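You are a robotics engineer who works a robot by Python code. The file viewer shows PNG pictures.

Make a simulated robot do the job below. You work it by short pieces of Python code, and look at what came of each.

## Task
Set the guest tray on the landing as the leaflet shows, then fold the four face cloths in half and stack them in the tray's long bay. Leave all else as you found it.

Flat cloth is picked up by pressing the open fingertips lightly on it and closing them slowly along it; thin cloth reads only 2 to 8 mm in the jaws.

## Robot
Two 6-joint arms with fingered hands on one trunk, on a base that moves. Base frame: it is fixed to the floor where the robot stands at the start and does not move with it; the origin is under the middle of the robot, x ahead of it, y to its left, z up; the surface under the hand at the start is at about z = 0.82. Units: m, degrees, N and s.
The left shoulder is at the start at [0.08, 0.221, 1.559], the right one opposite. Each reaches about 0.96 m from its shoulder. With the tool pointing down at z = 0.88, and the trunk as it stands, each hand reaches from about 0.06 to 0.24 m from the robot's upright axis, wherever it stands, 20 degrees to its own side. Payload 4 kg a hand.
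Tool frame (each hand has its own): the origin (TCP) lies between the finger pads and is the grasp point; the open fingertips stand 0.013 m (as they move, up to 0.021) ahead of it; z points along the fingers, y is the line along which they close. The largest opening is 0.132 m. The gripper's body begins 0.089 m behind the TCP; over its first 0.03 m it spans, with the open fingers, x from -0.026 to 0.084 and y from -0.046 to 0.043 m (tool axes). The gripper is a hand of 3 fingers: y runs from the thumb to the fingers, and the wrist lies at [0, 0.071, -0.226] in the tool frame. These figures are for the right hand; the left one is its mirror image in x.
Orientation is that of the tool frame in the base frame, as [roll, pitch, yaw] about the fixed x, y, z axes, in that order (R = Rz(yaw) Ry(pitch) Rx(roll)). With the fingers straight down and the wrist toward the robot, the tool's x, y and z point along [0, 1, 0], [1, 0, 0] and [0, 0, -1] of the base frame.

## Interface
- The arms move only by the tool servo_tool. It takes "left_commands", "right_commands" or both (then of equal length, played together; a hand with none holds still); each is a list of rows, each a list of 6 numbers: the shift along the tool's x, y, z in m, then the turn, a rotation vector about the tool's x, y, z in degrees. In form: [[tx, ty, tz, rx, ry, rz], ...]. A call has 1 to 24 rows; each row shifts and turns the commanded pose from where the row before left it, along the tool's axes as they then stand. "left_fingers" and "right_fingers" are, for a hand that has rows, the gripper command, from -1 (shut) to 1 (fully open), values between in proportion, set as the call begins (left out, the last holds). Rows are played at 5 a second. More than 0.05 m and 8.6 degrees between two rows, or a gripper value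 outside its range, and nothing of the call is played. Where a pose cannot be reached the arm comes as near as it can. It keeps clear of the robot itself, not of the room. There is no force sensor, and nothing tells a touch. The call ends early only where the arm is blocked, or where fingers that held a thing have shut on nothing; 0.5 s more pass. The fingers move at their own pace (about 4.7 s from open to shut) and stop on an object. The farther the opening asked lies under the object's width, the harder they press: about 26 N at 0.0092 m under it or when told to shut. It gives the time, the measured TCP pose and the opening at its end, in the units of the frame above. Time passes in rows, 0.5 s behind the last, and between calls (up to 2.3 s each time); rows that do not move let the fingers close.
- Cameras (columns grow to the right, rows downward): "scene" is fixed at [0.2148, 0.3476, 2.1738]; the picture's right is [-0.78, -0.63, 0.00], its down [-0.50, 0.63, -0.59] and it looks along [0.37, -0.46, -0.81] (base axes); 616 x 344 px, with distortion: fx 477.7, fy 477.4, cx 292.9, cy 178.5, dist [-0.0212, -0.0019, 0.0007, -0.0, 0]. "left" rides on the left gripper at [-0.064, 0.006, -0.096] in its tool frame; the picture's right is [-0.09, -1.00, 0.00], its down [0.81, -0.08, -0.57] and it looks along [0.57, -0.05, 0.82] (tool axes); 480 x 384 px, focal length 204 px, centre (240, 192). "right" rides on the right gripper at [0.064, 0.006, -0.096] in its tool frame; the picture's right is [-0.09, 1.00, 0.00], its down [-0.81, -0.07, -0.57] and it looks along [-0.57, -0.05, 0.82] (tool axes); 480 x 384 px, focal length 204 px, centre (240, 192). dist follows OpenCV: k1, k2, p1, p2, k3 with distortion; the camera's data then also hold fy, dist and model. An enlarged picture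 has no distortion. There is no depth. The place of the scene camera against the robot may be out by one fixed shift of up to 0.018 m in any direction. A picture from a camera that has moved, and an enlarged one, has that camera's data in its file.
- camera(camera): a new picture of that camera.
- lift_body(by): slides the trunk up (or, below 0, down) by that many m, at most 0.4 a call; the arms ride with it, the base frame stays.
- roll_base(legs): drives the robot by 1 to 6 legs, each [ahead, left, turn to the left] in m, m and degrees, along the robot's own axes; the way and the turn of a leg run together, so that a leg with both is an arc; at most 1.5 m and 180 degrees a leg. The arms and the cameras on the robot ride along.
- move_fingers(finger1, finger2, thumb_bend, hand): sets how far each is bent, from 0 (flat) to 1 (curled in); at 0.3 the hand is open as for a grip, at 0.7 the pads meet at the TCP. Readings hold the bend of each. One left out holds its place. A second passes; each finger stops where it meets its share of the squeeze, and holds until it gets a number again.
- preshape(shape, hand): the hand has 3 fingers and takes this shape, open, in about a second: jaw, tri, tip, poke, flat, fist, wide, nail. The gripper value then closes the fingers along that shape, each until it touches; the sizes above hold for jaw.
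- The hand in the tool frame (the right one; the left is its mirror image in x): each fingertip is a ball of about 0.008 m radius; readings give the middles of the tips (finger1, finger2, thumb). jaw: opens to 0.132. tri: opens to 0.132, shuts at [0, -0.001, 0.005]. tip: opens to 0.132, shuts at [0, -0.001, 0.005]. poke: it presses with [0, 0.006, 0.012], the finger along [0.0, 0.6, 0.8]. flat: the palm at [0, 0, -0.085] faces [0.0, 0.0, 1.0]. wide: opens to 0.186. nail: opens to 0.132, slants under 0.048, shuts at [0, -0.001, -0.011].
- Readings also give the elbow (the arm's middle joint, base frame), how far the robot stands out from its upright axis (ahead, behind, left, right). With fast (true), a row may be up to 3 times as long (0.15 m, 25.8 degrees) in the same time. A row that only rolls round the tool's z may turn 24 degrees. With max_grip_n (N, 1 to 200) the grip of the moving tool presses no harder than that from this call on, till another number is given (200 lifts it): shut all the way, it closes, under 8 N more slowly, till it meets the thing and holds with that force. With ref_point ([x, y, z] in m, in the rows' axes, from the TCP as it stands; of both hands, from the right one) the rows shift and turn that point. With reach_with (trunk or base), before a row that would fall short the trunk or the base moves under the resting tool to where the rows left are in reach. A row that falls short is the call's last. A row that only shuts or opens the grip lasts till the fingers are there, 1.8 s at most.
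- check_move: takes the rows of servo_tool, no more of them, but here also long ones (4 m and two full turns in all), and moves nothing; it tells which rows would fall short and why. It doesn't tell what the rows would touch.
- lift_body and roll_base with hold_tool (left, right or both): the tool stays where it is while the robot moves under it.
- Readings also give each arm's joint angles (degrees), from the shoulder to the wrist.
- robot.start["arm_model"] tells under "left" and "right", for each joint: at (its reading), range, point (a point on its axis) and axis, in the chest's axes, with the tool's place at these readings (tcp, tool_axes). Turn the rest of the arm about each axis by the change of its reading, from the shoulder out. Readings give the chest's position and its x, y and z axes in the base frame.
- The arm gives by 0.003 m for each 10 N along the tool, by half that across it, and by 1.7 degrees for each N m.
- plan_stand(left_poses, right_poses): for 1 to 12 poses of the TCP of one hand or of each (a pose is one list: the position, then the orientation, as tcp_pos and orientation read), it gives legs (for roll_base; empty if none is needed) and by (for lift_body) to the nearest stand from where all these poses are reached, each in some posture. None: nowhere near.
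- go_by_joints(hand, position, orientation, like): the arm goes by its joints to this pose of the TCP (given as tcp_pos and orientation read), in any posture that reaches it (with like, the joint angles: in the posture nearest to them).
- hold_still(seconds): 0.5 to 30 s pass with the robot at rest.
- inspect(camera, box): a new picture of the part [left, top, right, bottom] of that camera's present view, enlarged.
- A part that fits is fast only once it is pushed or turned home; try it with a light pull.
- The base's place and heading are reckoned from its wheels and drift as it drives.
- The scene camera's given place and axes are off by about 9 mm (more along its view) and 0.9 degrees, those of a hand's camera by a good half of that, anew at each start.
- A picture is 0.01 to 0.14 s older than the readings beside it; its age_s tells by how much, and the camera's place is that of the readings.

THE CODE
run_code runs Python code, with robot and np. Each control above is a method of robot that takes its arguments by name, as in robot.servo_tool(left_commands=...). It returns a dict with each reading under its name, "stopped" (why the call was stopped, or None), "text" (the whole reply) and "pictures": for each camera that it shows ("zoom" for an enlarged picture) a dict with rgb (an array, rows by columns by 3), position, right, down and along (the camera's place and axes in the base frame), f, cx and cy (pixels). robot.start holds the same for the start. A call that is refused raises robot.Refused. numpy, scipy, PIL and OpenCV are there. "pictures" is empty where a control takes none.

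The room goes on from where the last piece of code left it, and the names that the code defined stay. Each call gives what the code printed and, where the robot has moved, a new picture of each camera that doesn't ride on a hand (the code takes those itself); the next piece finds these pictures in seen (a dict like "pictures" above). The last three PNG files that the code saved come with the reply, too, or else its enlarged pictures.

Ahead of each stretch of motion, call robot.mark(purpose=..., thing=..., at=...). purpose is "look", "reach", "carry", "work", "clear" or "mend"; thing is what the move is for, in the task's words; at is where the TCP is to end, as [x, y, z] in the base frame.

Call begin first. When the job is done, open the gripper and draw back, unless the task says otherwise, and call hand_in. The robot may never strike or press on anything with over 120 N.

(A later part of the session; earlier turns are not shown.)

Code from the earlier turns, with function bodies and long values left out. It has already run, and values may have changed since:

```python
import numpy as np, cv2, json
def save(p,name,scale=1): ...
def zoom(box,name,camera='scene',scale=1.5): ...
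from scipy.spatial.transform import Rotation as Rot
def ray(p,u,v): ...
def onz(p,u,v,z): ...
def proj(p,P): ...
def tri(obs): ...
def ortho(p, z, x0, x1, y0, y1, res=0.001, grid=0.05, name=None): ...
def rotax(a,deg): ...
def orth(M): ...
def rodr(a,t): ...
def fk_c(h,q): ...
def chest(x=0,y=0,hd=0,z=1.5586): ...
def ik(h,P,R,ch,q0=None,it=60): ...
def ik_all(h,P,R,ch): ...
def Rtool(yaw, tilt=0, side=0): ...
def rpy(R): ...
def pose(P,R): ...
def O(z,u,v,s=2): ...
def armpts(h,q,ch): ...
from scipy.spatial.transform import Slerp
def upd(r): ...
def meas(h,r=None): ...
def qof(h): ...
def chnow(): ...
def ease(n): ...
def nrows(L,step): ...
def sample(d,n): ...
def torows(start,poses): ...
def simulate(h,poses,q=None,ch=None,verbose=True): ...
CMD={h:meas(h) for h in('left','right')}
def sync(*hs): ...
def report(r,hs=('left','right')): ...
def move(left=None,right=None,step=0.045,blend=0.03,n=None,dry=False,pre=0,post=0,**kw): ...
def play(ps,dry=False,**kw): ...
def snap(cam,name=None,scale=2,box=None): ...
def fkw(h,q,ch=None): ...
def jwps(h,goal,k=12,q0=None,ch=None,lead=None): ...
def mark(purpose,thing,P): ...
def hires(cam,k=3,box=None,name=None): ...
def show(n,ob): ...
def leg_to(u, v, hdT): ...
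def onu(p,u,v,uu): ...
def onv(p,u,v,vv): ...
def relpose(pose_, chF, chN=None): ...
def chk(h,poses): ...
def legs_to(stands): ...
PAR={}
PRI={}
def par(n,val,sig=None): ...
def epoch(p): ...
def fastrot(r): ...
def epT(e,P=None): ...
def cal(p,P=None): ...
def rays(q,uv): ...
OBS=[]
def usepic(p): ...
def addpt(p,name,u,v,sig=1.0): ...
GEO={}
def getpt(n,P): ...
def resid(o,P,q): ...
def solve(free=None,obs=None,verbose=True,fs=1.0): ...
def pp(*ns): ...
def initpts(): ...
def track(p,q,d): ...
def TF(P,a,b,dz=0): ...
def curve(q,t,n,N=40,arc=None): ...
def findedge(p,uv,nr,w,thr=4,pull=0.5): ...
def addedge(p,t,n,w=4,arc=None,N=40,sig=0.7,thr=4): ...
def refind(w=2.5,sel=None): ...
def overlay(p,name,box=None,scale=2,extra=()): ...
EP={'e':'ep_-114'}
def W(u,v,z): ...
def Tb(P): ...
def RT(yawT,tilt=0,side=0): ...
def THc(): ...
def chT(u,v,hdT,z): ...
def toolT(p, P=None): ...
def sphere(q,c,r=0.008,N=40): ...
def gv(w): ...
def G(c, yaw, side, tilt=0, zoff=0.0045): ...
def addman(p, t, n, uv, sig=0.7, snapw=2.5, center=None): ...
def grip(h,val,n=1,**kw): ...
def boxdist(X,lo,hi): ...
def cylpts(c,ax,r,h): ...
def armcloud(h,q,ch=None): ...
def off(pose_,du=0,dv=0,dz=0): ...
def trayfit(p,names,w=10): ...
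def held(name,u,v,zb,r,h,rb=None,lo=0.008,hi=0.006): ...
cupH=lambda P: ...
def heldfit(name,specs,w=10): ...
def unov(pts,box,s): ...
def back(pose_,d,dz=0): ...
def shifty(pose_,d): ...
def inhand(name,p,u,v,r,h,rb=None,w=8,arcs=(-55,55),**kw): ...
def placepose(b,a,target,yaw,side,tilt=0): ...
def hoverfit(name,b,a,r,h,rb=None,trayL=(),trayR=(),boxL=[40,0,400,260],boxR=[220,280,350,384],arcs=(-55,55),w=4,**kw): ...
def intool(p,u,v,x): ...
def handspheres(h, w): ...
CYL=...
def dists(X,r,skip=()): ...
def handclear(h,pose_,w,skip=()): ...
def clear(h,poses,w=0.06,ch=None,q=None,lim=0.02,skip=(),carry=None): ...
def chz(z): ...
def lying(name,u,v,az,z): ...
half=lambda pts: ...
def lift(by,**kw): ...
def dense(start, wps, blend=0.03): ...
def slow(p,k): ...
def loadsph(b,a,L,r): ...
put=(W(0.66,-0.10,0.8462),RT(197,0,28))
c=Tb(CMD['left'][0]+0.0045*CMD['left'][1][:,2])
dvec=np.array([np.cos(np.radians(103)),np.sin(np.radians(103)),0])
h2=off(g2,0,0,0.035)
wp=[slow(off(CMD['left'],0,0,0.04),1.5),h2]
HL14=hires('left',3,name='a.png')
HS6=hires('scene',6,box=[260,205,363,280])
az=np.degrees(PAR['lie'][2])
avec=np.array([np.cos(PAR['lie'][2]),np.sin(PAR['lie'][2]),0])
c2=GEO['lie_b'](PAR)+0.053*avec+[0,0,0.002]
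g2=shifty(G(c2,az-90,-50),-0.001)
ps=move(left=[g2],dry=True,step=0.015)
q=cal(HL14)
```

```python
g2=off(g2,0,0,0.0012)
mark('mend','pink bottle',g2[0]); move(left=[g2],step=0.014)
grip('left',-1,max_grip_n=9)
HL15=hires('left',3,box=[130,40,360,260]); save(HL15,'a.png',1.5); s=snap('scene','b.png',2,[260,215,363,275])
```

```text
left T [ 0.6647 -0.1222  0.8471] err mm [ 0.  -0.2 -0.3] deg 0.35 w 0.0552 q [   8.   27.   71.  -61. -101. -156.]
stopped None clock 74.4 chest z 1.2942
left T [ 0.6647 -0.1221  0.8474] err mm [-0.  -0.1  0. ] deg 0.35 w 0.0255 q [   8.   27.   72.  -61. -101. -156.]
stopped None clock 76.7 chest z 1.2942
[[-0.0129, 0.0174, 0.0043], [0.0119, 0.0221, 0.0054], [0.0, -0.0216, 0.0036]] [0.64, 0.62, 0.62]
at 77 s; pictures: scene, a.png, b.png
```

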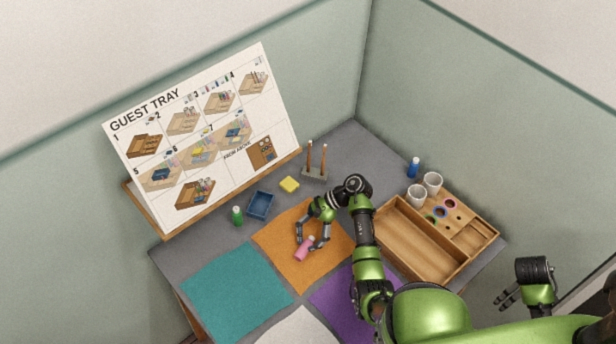

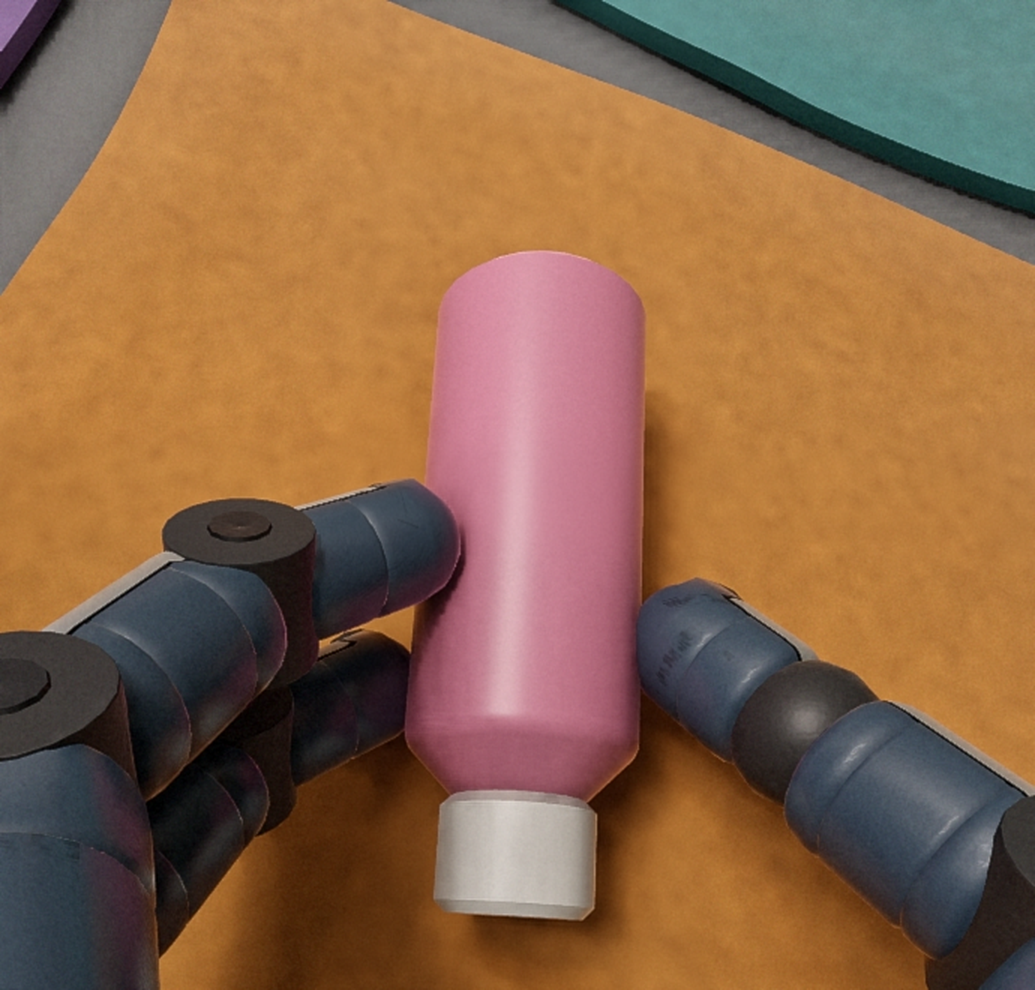

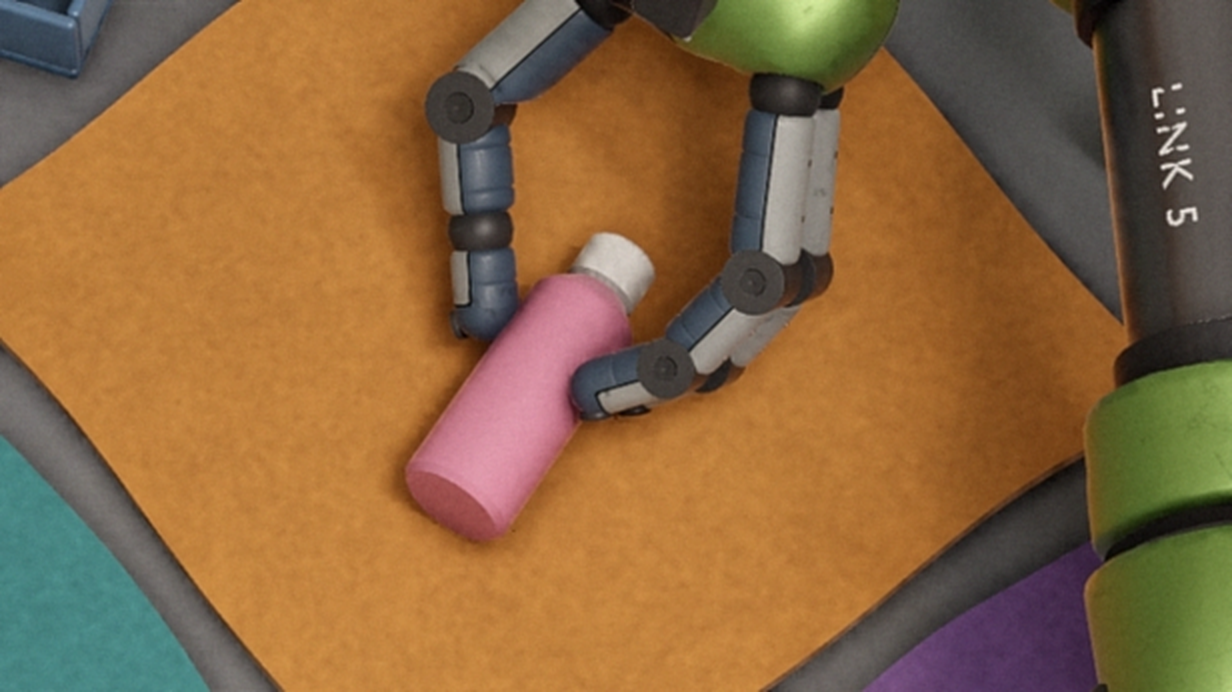

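```python
PRI['lie']=(PAR['lie'].copy(),np.array([0.003,0.003,0.1,0.001]))
u15=lambda pts:unov(pts,[0,0],1.5)
addman(HL15,'cyl','lie_cyl',u15([(439,310),(432,400),(427,470),(413,640),(407,725),(645,320),(644,400),(642,560),(639,730)]),snapw=0,sig=1.5)
sz=dict(s); sz['cx']-=0.5; sz['cy']-=0.5
addpt(sz,'lie_b',*half([(452,506)])[0],1.5)
solve(['lie'],[o for o in OBS if o['n'].startswith('lie')]); pp('lie'); OBS[:]=[o for o in OBS if not o['n'].startswith('lie')]
o,R=toolT(HL15); hb=R.T@(GEO['lie_b'](PAR)-o); ha=R.T@np.array([np.cos(PAR['lie'][2]),np.sin(PAR['lie'][2]),0]); print(hb,ha)
mark('carry','pink bottle',W(0.47,-0.575,0.89))
lift(0.06)
pk=GEO['in_pink'](PAR)[0]
for yaw in(200,210,220):
    g=placepose(hb,ha,pk-[0,0,0.024],yaw,40); print(yaw,Tb(g[0]).round(3),{k:round(v,3) for k,v in handclear('left',g,0.042).items() if v<0.02})
```

```text
iters 5 bad []
lie [0.6473, -0.0686, -1.2601, 0.8406] sd [0.4, 0.9, 5.7, 0.7]
[-0.03084946  0.00020537  0.04750352] [ 6.41433979e-01 -2.91052000e-04 -7.67178184e-01]
left T [ 0.6644 -0.1218  0.9069] err mm [-0.3  0.1 -0.5] deg 0.33 w 0.0255 q [   8.   27.   72.  -61. -101. -156.]
right T [ 0.1443 -0.4985  0.8948] err mm [ 0.1 -0.1 -1.6] deg 0.00 w 0.132 q [ -16.   -9.  130.  -38. -103. -124.]
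stopped None clock 77.9 chest z 1.3543
200 [ 0.471 -0.572  0.887] {'divider': 0.014, 'deck': 0.013, 'cup2': 0.009, 'cup1': 0.019}
210 [ 0.47  -0.572  0.887] {'divider': 0.02, 'deck': 0.013, 'cup2': 0.015}
220 [ 0.469 -0.573  0.887] {'deck': 0.013}
at 78 s; pictures: scene
```

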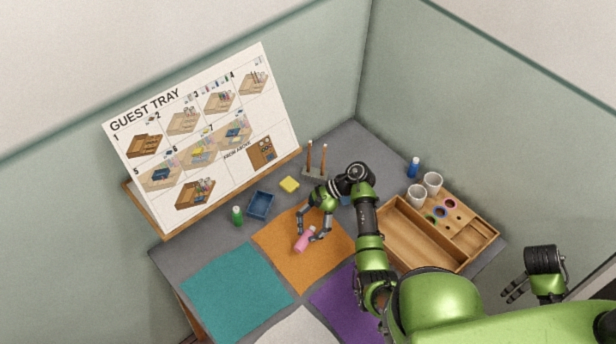

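```python
hov=placepose(hb,ha,pk+[0,0,0.008],210,40)
wp=[(W(0.62,-0.18,0.955),RT(200,0,-20)),(W(0.50,-0.33,0.985),RT(205,0,25)),off(hov,-0.008,0.11,0.06),off(hov,-0.003,0.01,0.045),slow(hov,1.8)]
load=loadsph(hb,ha,0.089,0.016)
ps=move(left=wp,dry=True,step=0.04); clear('left',ps['left'],w=0.03,lim=0.025,carry=load)
```

```text
rows 21
left ik err 0.0000 max dq 8 qend [-31.  24.  83. -49. -84. -64.] qmin [ -32.    6.   74.  -60. -109. -155.] qmax [  7.  27. 126. -37. -84. -64.] elbow zmin 0.99 vmin -0.15 wrist vmin -0.482
every row is in reach
left fingertips at the last pose, as now bent (base frame): [[0.32, -0.66, 0.909], [0.322, -0.679, 0.924], [0.359, -0.656, 0.917]]
clear left {('load', 'bayL'): (0.024, 9), ('load', 'divider'): (0.024, 14), ('hand', 'cup2'): (0.019, 20), ('load', 'deck'): (0.002, 20)}
at 78 s; pictures: scene
```

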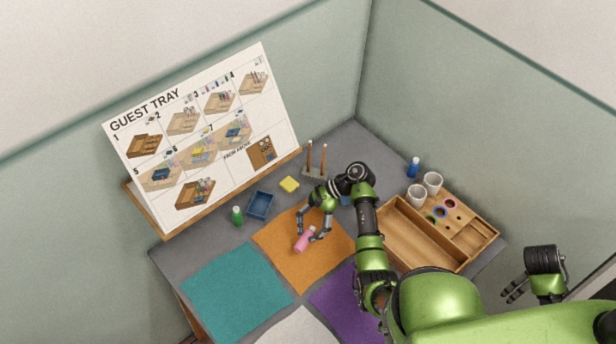

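```python
move(left=wp,step=0.04)
botH=lambda P:np.array(0.089); botR=lambda P:P['botd'][0]; botRb=lambda P:P['botd'][0]-0.0012
pl,pr=hoverfit('hP',hb,ha,botR,botH,botRb,trayL=['out_blue',('out_pink',(-110,110)),'hole2'],trayR=['out_blue',('out_pink',(-110,110)),'out_green','hole1','hole2'],boxR=[220,270,350,384],w=8,lo=0.004,hi=0.05)
print('offset',(pk-PAR['hP'][:3]).round(4))
```

```text
left T [ 0.4699 -0.5719  0.9198] err mm [-0.1  0.4  0.5] deg 0.38 w 0.0258 q [-31.  24.  84. -49. -85. -64.]
stopped None clock 83.3 chest z 1.3541
iters 5 bad []
predicted [ 4.732e-01 -5.773e-01  8.639e-01  6.500e-03 -4.000e-04]
iters 11 bad []
hP [0.4731, -0.5768, 0.8639, 0.053, -0.0766] sd [0.2, 0.1, 0.1, 7.8, 6.4]
pp_left_83.3 [0.0004, 0.0005, 0.0003, 0.0002, -0.0001, 0.0002] sd [0.1, 0.1, 0.1, 0.8, 0.7, 0.7]
pp_right_83.3 [0.0002, -0.0, 0.0001, 0.0002, 0.0004, -0.0001] sd [0.4, 0.3, 0.3, 0.6, 0.6, 0.6]
offset [ 0.0002 -0.0015 -0.0089]
at 83 s; pictures: scene, a.png, b.png
```

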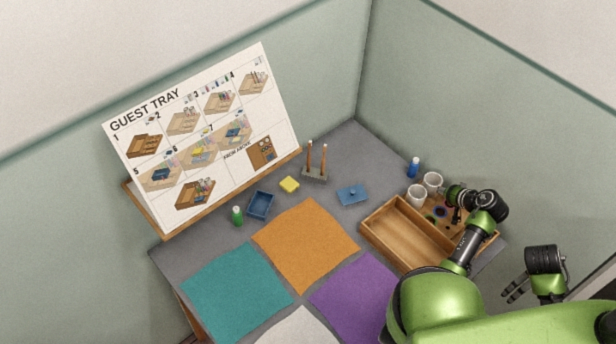

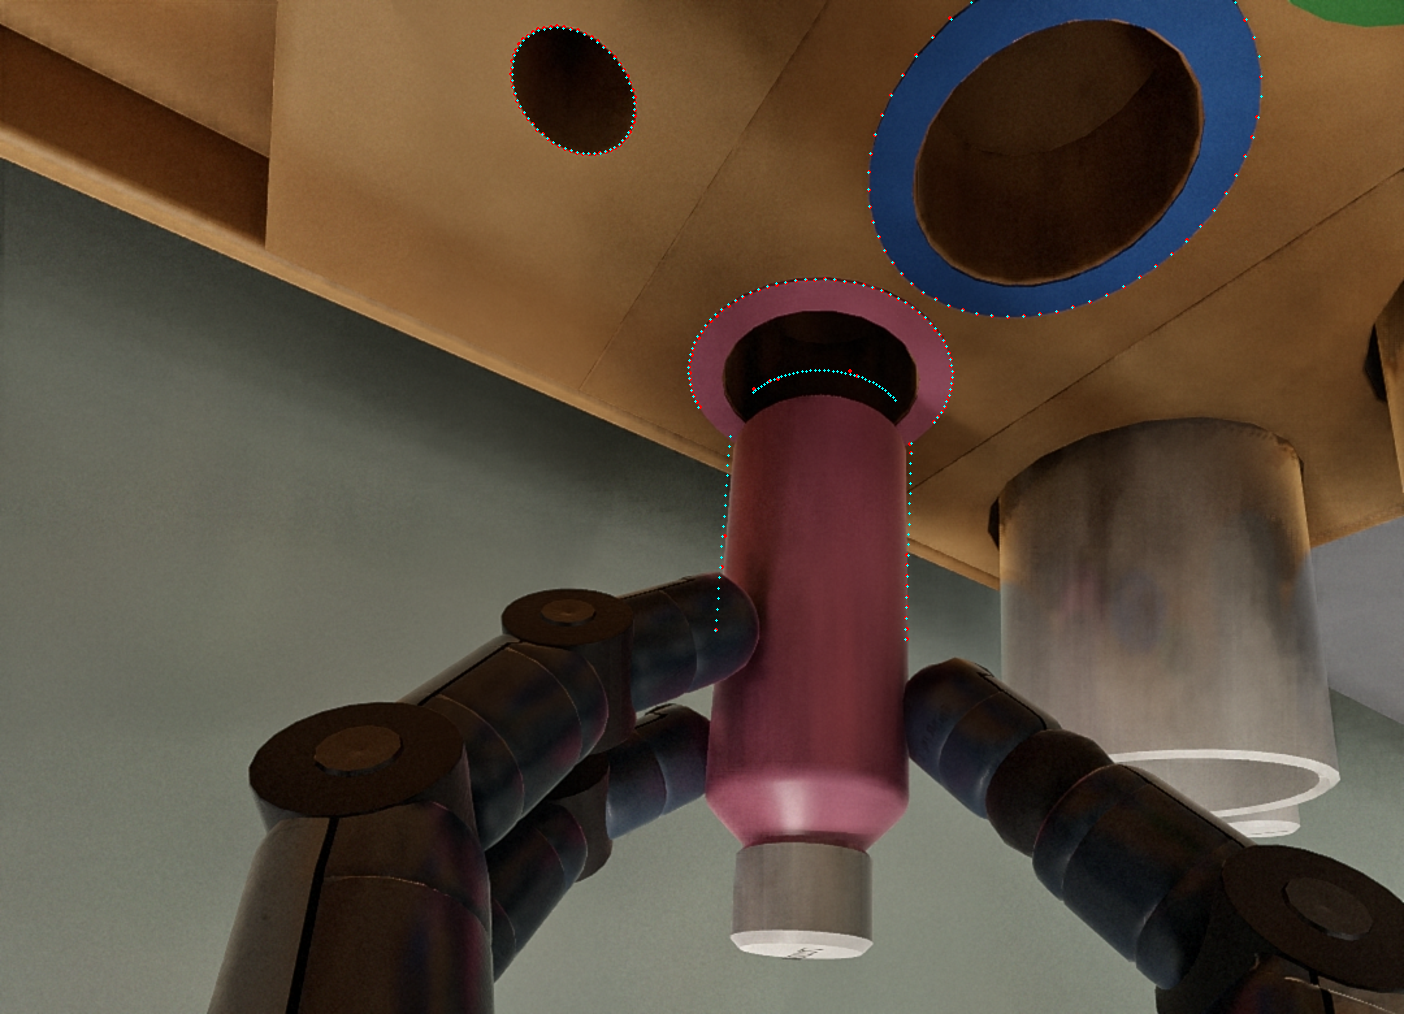

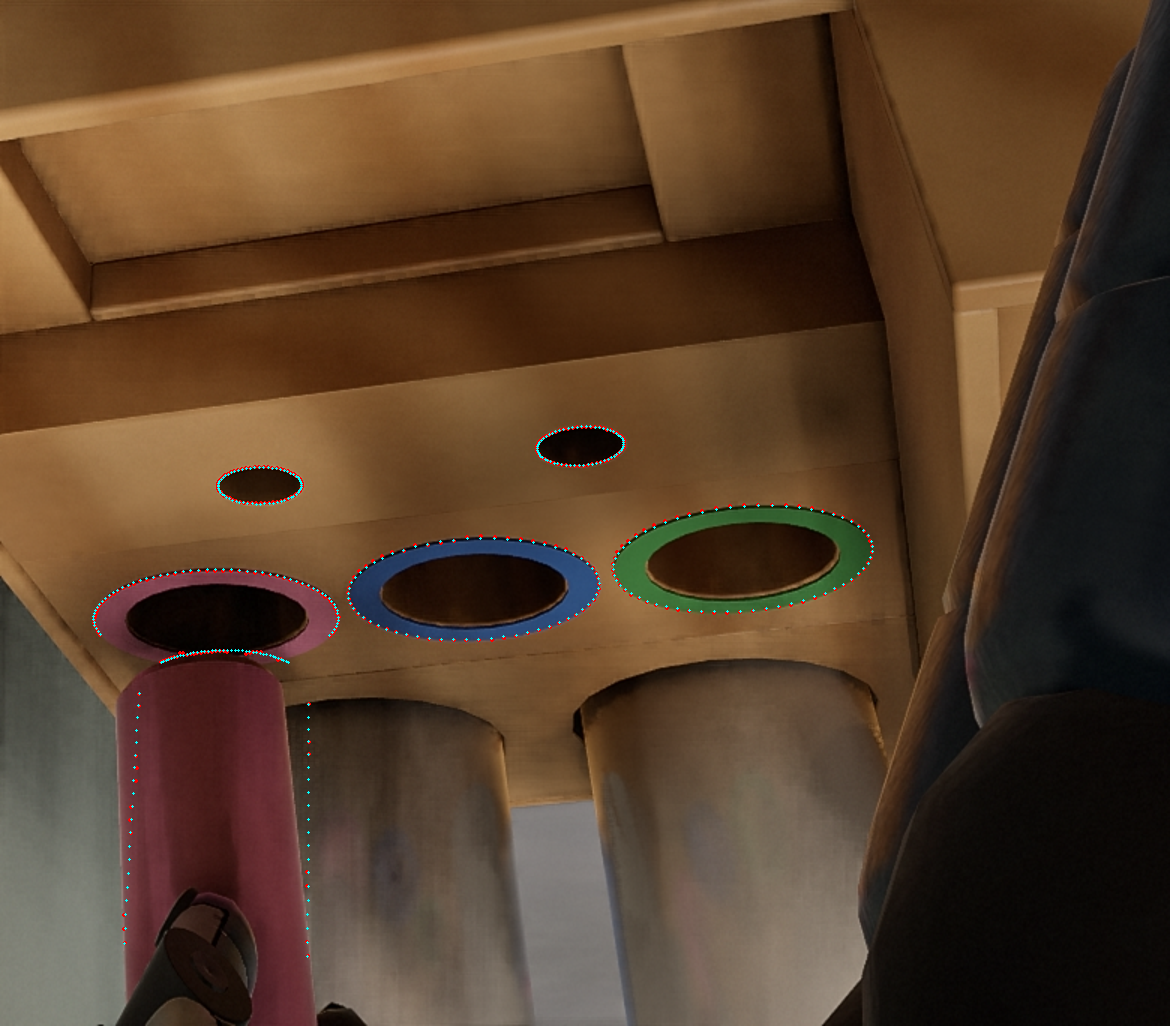

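```python
def manfit(name,specs,sig=1.2):
    OBS[:]=[o for o in OBS if not o['n'].startswith(name+'_')]
    for p,s,t,suf,pts in specs: addman(p,t,name+suf,unov(pts,[0,0],s),snapw=0,sig=sig)
    PRI[name]=(PAR[name].copy(),np.array([0.01,0.01,0.01,0.2,0.2]))
    solve([name],[o for o in OBS if o['n'].startswith(name+'_')],fs=2); pp(name)
PAR.pop('hP'); held('hP',0.473,-0.58,0.865,botR,botH,botR,lo=0.004,hi=0.025)
manfit('hP',[(pl,1.3,'cyl','_cyl',[(735,450),(729,520),(724,570),(708,750),(706,785),(906,460),(906,550),(906,640),(908,780)]),(pl,1.3,'circ','_bot',[(760,411),(790,398),(820,394),(850,398),(880,412)]),
(pr,1.5,'cyl','_cyl',[(117,720),(119,800),(122,900),(126,1000),(285,705),(293,800),(302,900),(311,1000)]),(pr,1.5,'circ','_bot',[(140,673),(170,659),(200,655),(230,657),(262,668)])])
refind_=None
overlay(pl,'a.png',[450,180,800,760],1.6); overlay(pr,'b.png',[30,340,330,684],2.5)
print('offset',(pk-PAR['hP'][:3]).round(4))
```

```text
iters 7 bad []
hP [0.4775, -0.5828, 0.8635, -0.0398, 0.0693] sd [0.2, 0.2, 0.2, 7.2, 7.7]
offset [-0.0042  0.0046 -0.0085]
at 83 s; pictures: a.png, b.png
```

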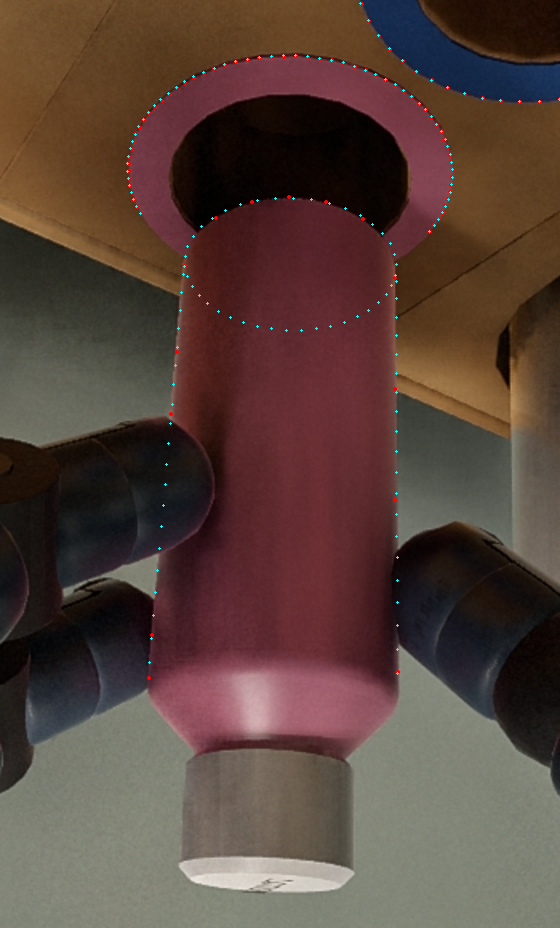

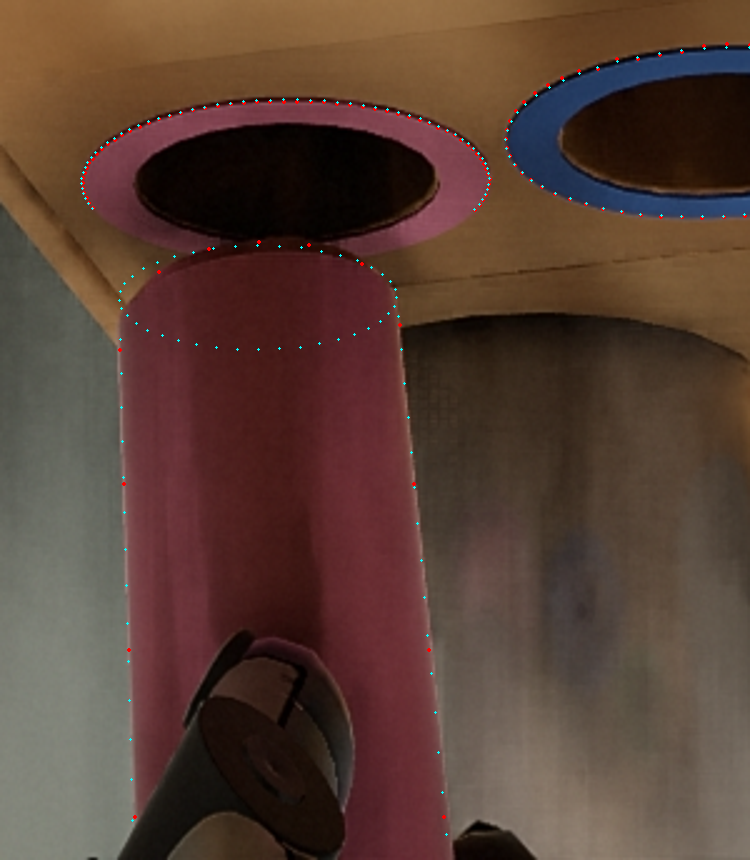

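```python
def toolvec(name,p):
    o,R=toolT(p); a=R.T@np.array([*PAR[name][3:],1.0]); return R.T@(PAR[name][:3]-o),a/np.linalg.norm(a)
def correct(name,p,target):
    # rigid correction of the commanded pose that makes the held thing upright with its foot at target
    Re=epT(EP['e'])[0]; a=Re.T@np.array([*PAR[name][3:],1.0]); a/=np.linalg.norm(a); Q=fastrot(np.cross(a,[0,0,1.]))
    b=W(*PAR[name][:3]); P,R=CMD['left']; Pm=meas('left')[0]
    return P+(W(*target)+Q@(Pm-b))-Pm,Q@R
hb,ha=toolvec('hP',pl); OBS[:]=[o for o in OBS if not o['n'].startswith('hP_')]
move(left=[correct('hP',pl,pk+[0,0,0.0035])],step=0.012)
pl,pr=hoverfit('hP2',hb,ha,botR,botH,botR,trayL=['out_blue',('out_pink',(-100,100)),'hole2'],trayR=['out_blue',('out_pink',(-100,100)),'out_green','hole1','hole2'],boxL=[100,0,340,260],boxR=[220,270,350,384],w=6,lo=0.004,hi=0.045)
print('offset',(pk-PAR['hP2'][:3]).round(4))
overlay(pl,'a.png',[270,180,620,760],1.6); overlay(pr,'b.png',[30,340,330,684],2.5)
```

```text
left T [ 0.468  -0.5712  0.916 ] err mm [-0.1  0.5  0.8] deg 0.36 w 0.0258 q [-31.  26.  82. -48. -87. -68.]
stopped None clock 84.4 chest z 1.3541
iters 4 bad []
predicted [ 0.4738 -0.5782  0.8588 -0.0012  0.0029]
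iters 11 bad []
hP2 [0.4733, -0.5781, 0.8605, -0.018, 0.0252] sd [0.2, 0.1, 0.1, 8.5, 6.0]
pp_left_84.4 [0.0008, 0.0005, 0.0004, 0.0002, -0.0003, 0.0002] sd [0.1, 0.1, 0.2, 0.8, 0.8, 0.7]
pp_right_84.4 [0.0002, -0.0, 0.0002, 0.0002, 0.0004, -0.0001] sd [0.4, 0.3, 0.3, 0.6, 0.6, 0.6]
offset [ 0.     -0.0001 -0.0055]
at 84 s; pictures: scene, a.png, b.png
```

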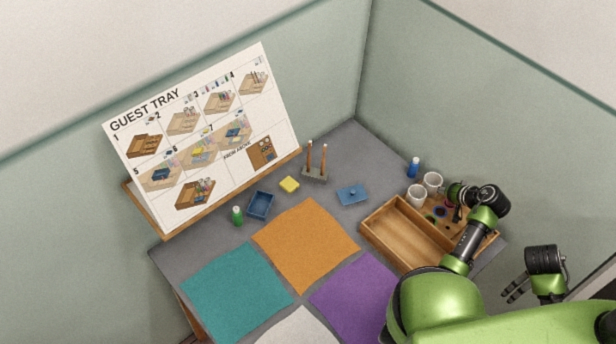

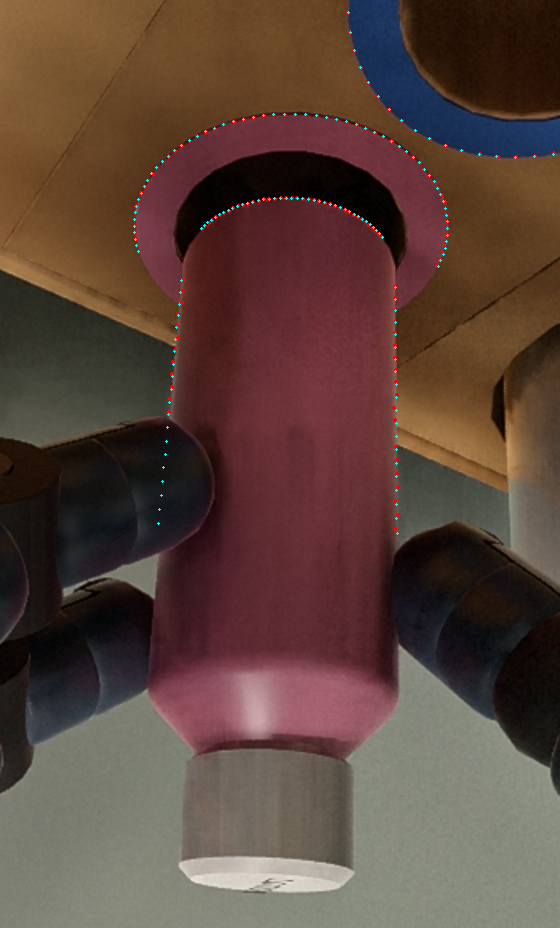

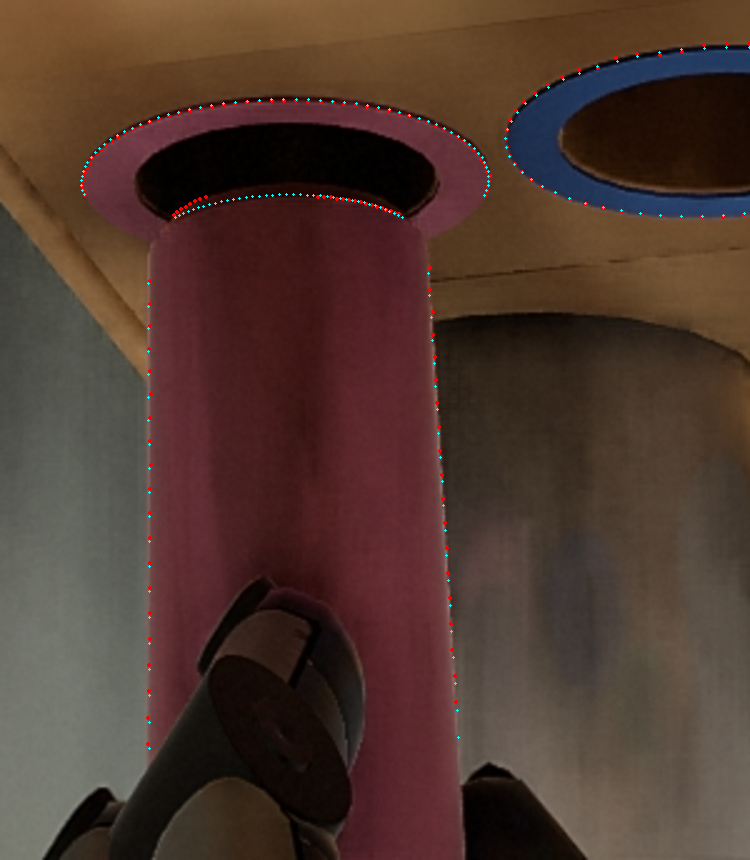

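```python
OBS[:]=[o for o in OBS if not o['n'].startswith('hP')]
seat=off(CMD['left'],0.0001,-0.0002,-0.0282)
mark('carry','pink bottle',seat[0]); move(left=[seat],step=0.008)
a=snap('left','a.png',2,[140,30,370,260]); b=snap('right','b.png',2,[220,290,340,384])
bl=GEO['in_blue'](PAR)[0]; gr=GEO['in_green'](PAR)[0]
CYL['botp']=(pk[0],pk[1],0.016,0.921)
for side in(14,18):
  for yaw in(165,175,185):
    g=shifty(G([*PAR['botb'],0.878],yaw,side),-0.002); q,e=ik('left',*g,chnow(),[-9,42,48,-22,-46,-108])
    print('pick',side,yaw,{k:round(v,3) for k,v in handclear('left',g,0.052,('botb',)).items() if v<0.025},q.round(0),round(e,4)); clear('left',[g],q=q,skip=('botb',))
  for yaw in(175,185,195,205):
    g=shifty(G([bl[0],bl[1],0.889],yaw,side),-0.002); print('place',side,yaw,{k:round(v,3) for k,v in handclear('left',g,0.042).items() if v<0.02})
```

```text
left T [ 0.4682 -0.571   0.888 ] err mm [0.  0.8 1. ] deg 0.36 w 0.0258 q [-31.  25.  79. -48. -84. -64.]
stopped None clock 85.8 chest z 1.3541
pick 14 165 {'deck': 0.021, 'cup2': 0.013} [ -10.   57.   26.  -22.  -46. -125.] 0.0
clear left {('hand', 'deck'): (0.018, 0), ('hand', 'cup2'): (0.012, 0)}
pick 14 175 {'deck': 0.019, 'cup2': 0.011} [ -11.   58.   24.  -30.  -50. -110.] 0.0001
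clear left {('hand', 'deck'): (0.016, 0), ('hand', 'cup2'): (0.01, 0)}
pick 14 185 {'deck': 0.017, 'cup2': 0.008} [-13.  64.  12. -39. -51. -94.] 0.0006
clear left {('hand', 'deck'): (0.015, 0), ('hand', 'cup2'): (0.006, 0)}
place 14 175 {'cup2': 0.013, 'cup1': 0.007}
place 14 185 {'cup2': 0.019, 'cup1': 0.003}
place 14 195 {'cup1': 0.001, 'botp': 0.015}
place 14 205 {'cup1': 0.003, 'botp': 0.01}
pick 18 165 {'deck': 0.02, 'cup2': 0.013} [  -9.   52.   34.  -18.  -46. -127.] 0.0
clear left {('hand', 'deck'): (0.017, 0), ('hand', 'cup2'): (0.012, 0)}
pick 18 175 {'deck': 0.018, 'cup2': 0.012} [ -11.   52.   34.  -27.  -51. -112.] 0.0
clear left {('hand', 'deck'): (0.015, 0), ('hand', 'cup2'): (0.01, 0)}
pick 18 185 {'deck': 0.017, 'cup2': 0.007} [-12.  54.  32. -34. -55. -99.] 0.0
clear left {('hand', 'deck'): (0.014, 0), ('hand', 'cup2'): (0.005, 0)}
place 18 175 {'cup2': 0.014, 'cup1': 0.005}
place 18 185 {'cup1': 0.001}
place 18 195 {'cup1': 0.001, 'botp': 0.015}
place 18 205 {'cup1': 0.003, 'botp': 0.01}
at 86 s; pictures: scene, a.png, b.png
```

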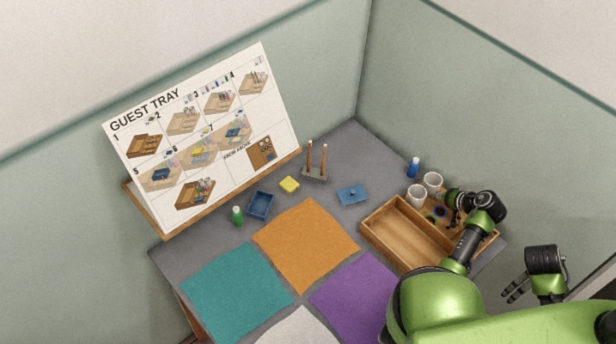

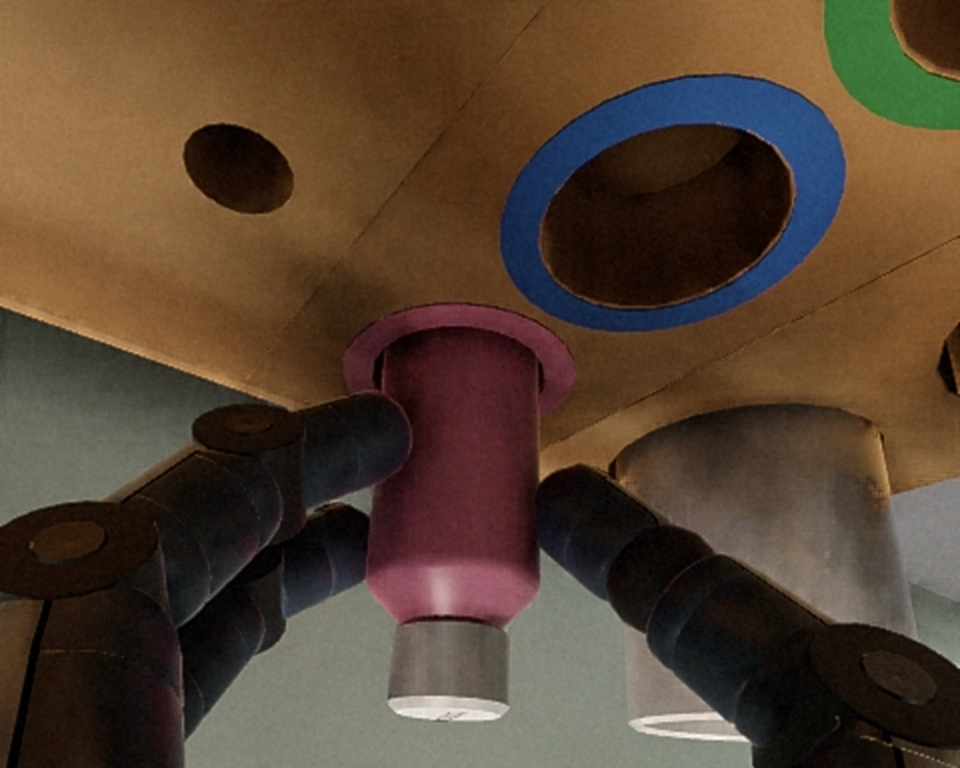

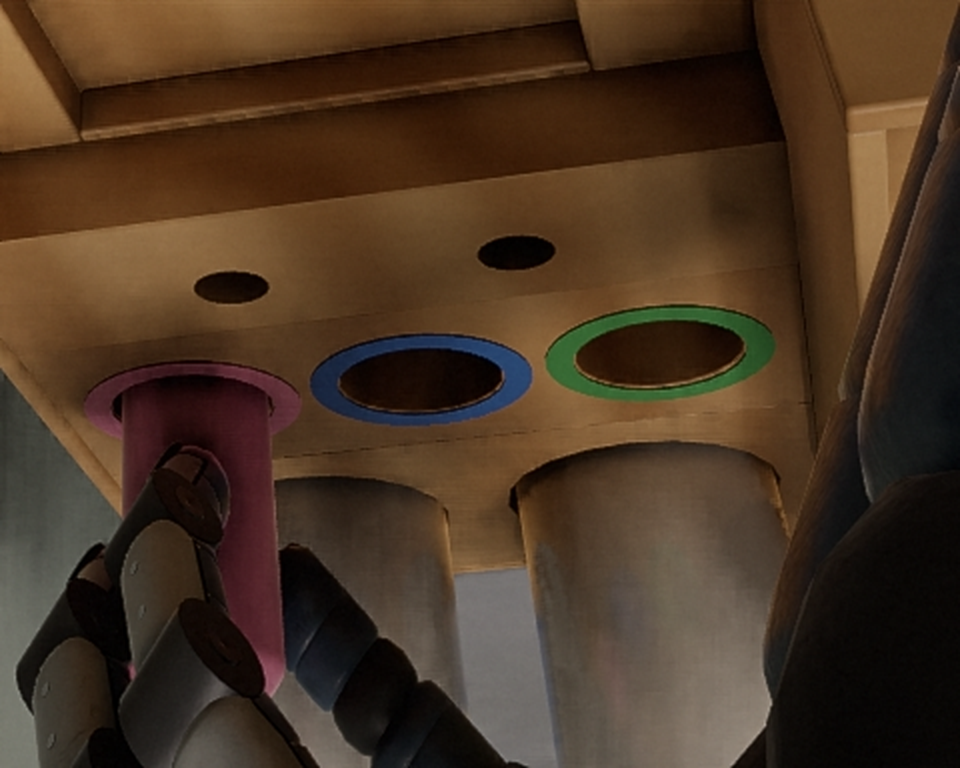

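```python
gBl=shifty(G([*PAR['botb'],0.878],168,17),-0.002)
wp=[slow(off(CMD['left'],-0.002,0.004,0.06),1.4),(W(0.55,-0.578,0.975),RT(190,0,28)),off(gBl,0,0,0.08),slow(off(gBl,0,0,0.05),1.6),slow(gBl,2.0)]
ps=move(left=wp,dry=True,step=0.035,pre=3); clear('left',ps['left'],w=0.048,lim=0.025)
print([Tb(p[0]).round(3).tolist() for p in ps['left']])
mark('clear','pink bottle',wp[0][0]); move(left=wp[:1],step=0.035,pre=3,left_fingers=gv(0.048))
mark('reach','blue bottle',gBl[0]); move(left=wp[1:],step=0.035)
HL16=hires('left',3,box=[130,40,360,260]); overlay(HL16,'a.png',scale=1.3,extra=[('cyl','botb_cyl')])
```

```text
rows 19
left ik err 0.0001 max dq 9 qend [ -10.   53.   33.  -22.  -48. -122.] qmin [ -31.   26.   33.  -48.  -89. -128.] qmax [-10.  53.  85. -18. -48. -64.] elbow zmin 1.03 vmin -0.24 wrist vmin -0.512
every row is in reach
left fingertips at the last pose, as now bent (base frame): [[0.498, -0.701, 0.874], [0.485, -0.72, 0.881], [0.529, -0.727, 0.879]]
clear left {('hand', 'deck'): (0.013, 2), ('hand', 'cup2'): (0.014, 18), ('hand', 'cup1'): (0.025, 2), ('hand', 'botp'): (0.007, 0), ('hand', 'botb'): (0.008, 15)}
[[0.468, -0.572, 0.887], [0.468, -0.572, 0.887], [0.468, -0.572, 0.887], [0.468, -0.571, 0.898], [0.467, -0.57, 0.919], [0.47, -0.569, 0.941], [0.486, -0.57, 0.953], [0.509, -0.573, 0.961], [0.532, -0.576, 0.969], [0.555, -0.579, 0.973], [0.579, -0.582, 0.971], [0.602, -0.585, 0.968], [0.626, -0.588, 0.965], [0.646, -0.591, 0.959], [0.649, -0.591, 0.94], [0.649, -0.591, 0.922], [0.649, -0.591, 0.905], [0.649, -0.591, 0.89], [0.649, -0.591, 0.882]]
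left T [ 0.4664 -0.5677  0.9479] err mm [0.2 0.1 0.9] deg 0.36 w 0.048 q [-31.  26.  87. -48. -91. -71.]
stopped None clock 88.5 chest z 1.3541
left T [ 0.6492 -0.5906  0.8821] err mm [ 0.3  0.3 -0.2] deg 0.49 w 0.048 q [ -10.   51.   37.  -20.  -50. -123.]
stopped None clock 91.7 chest z 1.3541
at 92 s; pictures: scene, a.png
```

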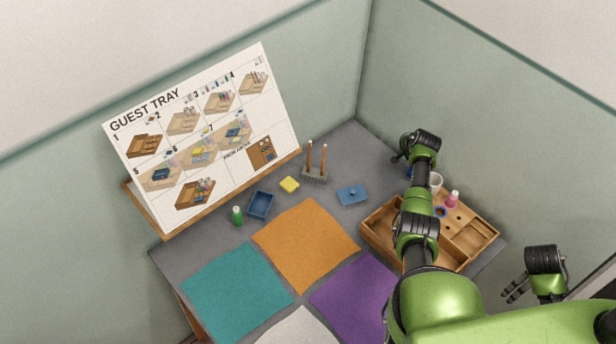

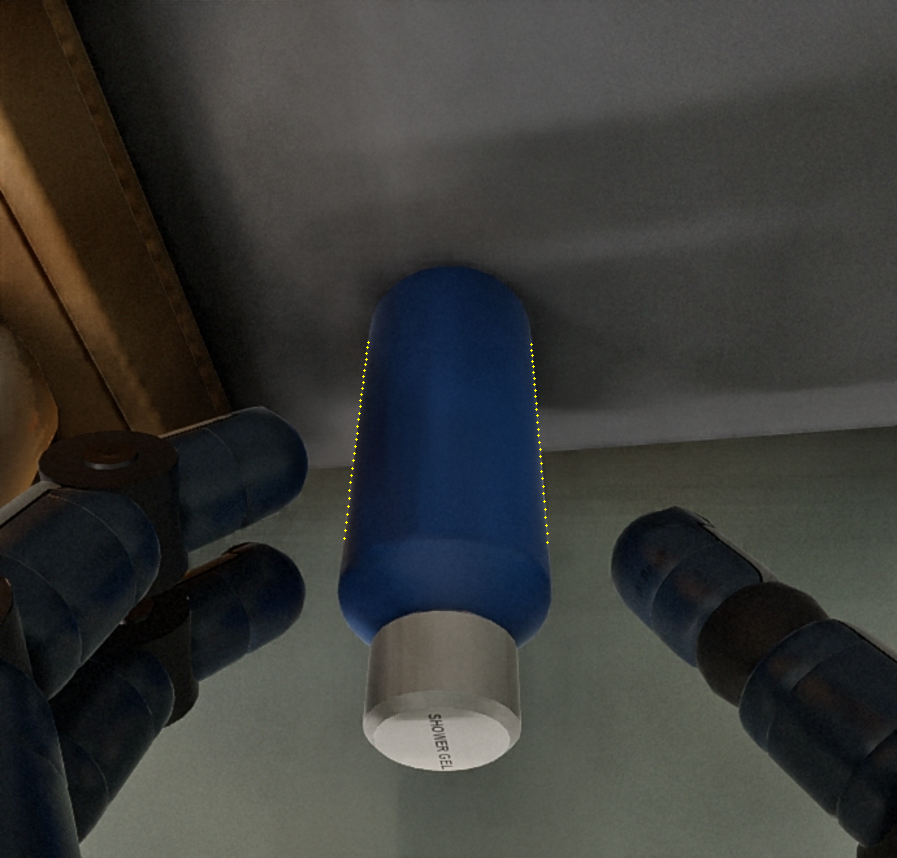

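```python
grip('left',-1,max_grip_n=9)
HL17=hires('left',3,box=[130,40,360,260])
hb,ha=inhand('hBl',HL17,*PAR['botb'],botR,botH,botR,w=10,lo=0.004,hi=0.045)
overlay(HL17,'a.png',scale=1.3); OBS[:]=[o for o in OBS if not o['n'].startswith('hBl')]
CYL.pop('botb',None)
hov=placepose(hb,ha,bl+[0,0,0.006],170,17); load=loadsph(hb,ha,0.089,0.016)
wp=[slow(off(CMD['left'],0,0.004,0.105),1.2),(W(0.60,-0.565,1.012),RT(169,0,17)),off(hov,0.03,-0.008,0.088),off(hov,0,0,0.065),slow(hov,1.7)]
ps=move(left=wp,dry=True,step=0.035,blend=0.02); clear('left',ps['left'],w=0.03,lim=0.025,carry=load)
```

```text
left T [ 0.6489 -0.5909  0.883 ] err mm [-0.1  0.1  0.7] deg 0.43 w 0.0261 q [ -10.   51.   37.  -20.  -50. -123.]
stopped None clock 94.2 chest z 1.3541
[[-0.0116, 0.0205, 0.0048], [0.0124, 0.0225, 0.0051], [0.0003, -0.0201, 0.003]] [0.63, 0.62, 0.62]
iters 6 bad []
hBl [ 0.648  -0.5928  0.8203 -0.0229 -0.0061] in tool [-0.0167  0.0002  0.0605]
rows 14
left ik err 0.0001 max dq 10 qend [ -21.   25.   90.  -23.  -80. -120.] qmin [ -21.   25.   37.  -23.  -88. -130.] qmax [ -10.   52.   95.  -18.  -51. -120.] elbow zmin 1.03 vmin -0.23 wrist vmin -0.511
every row is in reach
left fingertips at the last pose, as now bent (base frame): [[0.338, -0.6, 0.917], [0.328, -0.62, 0.924], [0.371, -0.625, 0.921]]
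clear left {('hand', 'cup2'): (0.02, 13), ('load', 'cup2'): (0.023, 7), ('load', 'botp'): (0.018, 10), ('hand', 'cup1'): (0.02, 13), ('load', 'deck'): (-0.0, 13)}
at 94 s; pictures: scene, a.png
```

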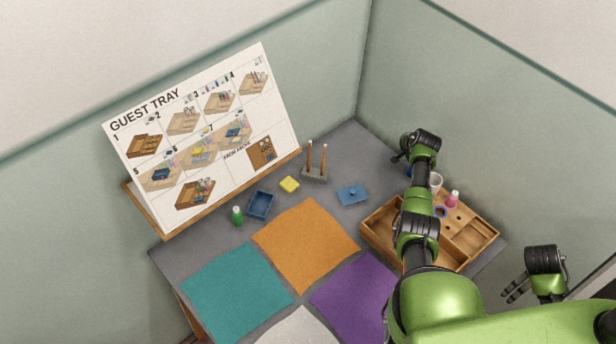

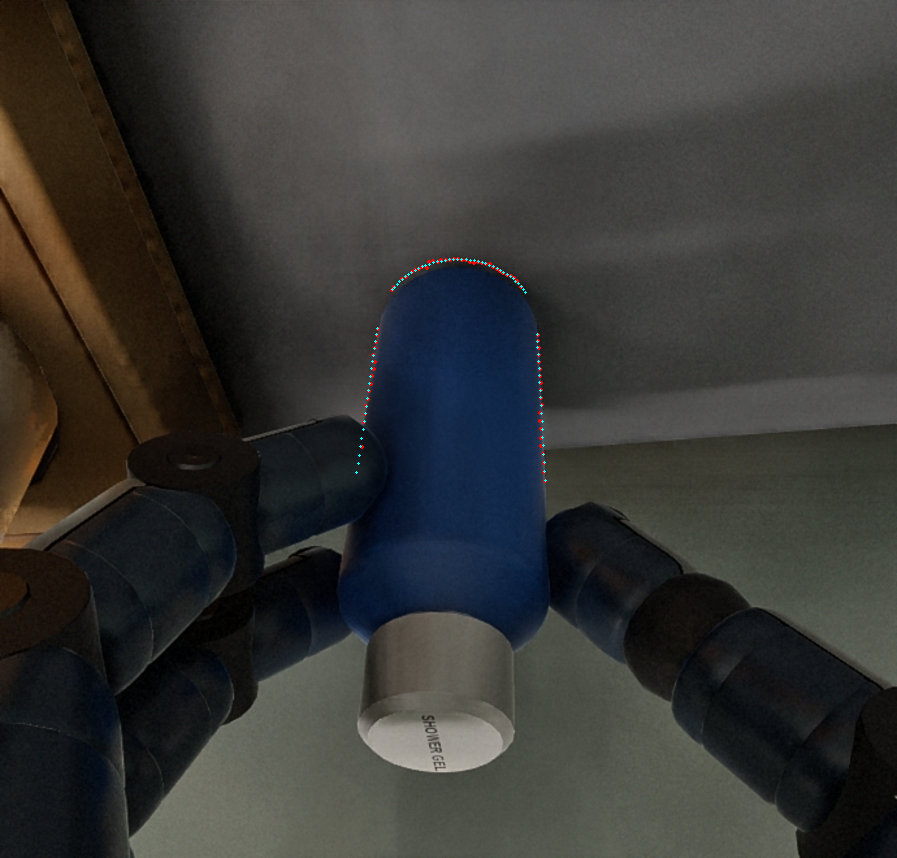

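```python
mark('carry','blue bottle',off(hov,0,0,-0.03)[0]); move(left=wp,step=0.033,blend=0.02)
pl,pr=hoverfit('hBl',hb,ha,botR,botH,botR,trayL=[('out_blue',(-100,100)),'hole2','hole1'],trayR=[('out_blue',(-100,100)),('out_pink',(-100,100)),'out_green','hole1','hole2'],boxL=[60,0,340,260],boxR=[220,270,350,384],w=7,lo=0.004,hi=0.045)
print('offset',(bl-PAR['hBl'][:3]).round(4))
```

```text
left T [ 0.4746 -0.5255  0.9246] err mm [-0.8  0.3  0.9] deg 0.29 w 0.0261 q [ -21.   24.   91.  -23.  -80. -121.]
stopped None clock 97.6 chest z 1.3541
iters 4 bad []
predicted [ 0.4726 -0.5276  0.8623  0.0042  0.0027]
iters 10 bad []
hBl [0.4716, -0.5286, 0.864, 0.0248, 0.0308] sd [0.1, 0.1, 0.1, 5.3, 4.4]
pp_left_97.6 [0.0006, 0.0005, 0.0004, -0.0, -0.0001, 0.0002] sd [0.2, 0.2, 0.3, 0.8, 0.8, 0.7]
pp_right_97.6 [0.0001, -0.0, 0.0001, 0.0002, 0.0002, -0.0001] sd [0.4, 0.3, 0.3, 0.6, 0.6, 0.6]
offset [ 0.0015  0.0004 -0.0089]
at 98 s; pictures: scene, a.png, b.png
```

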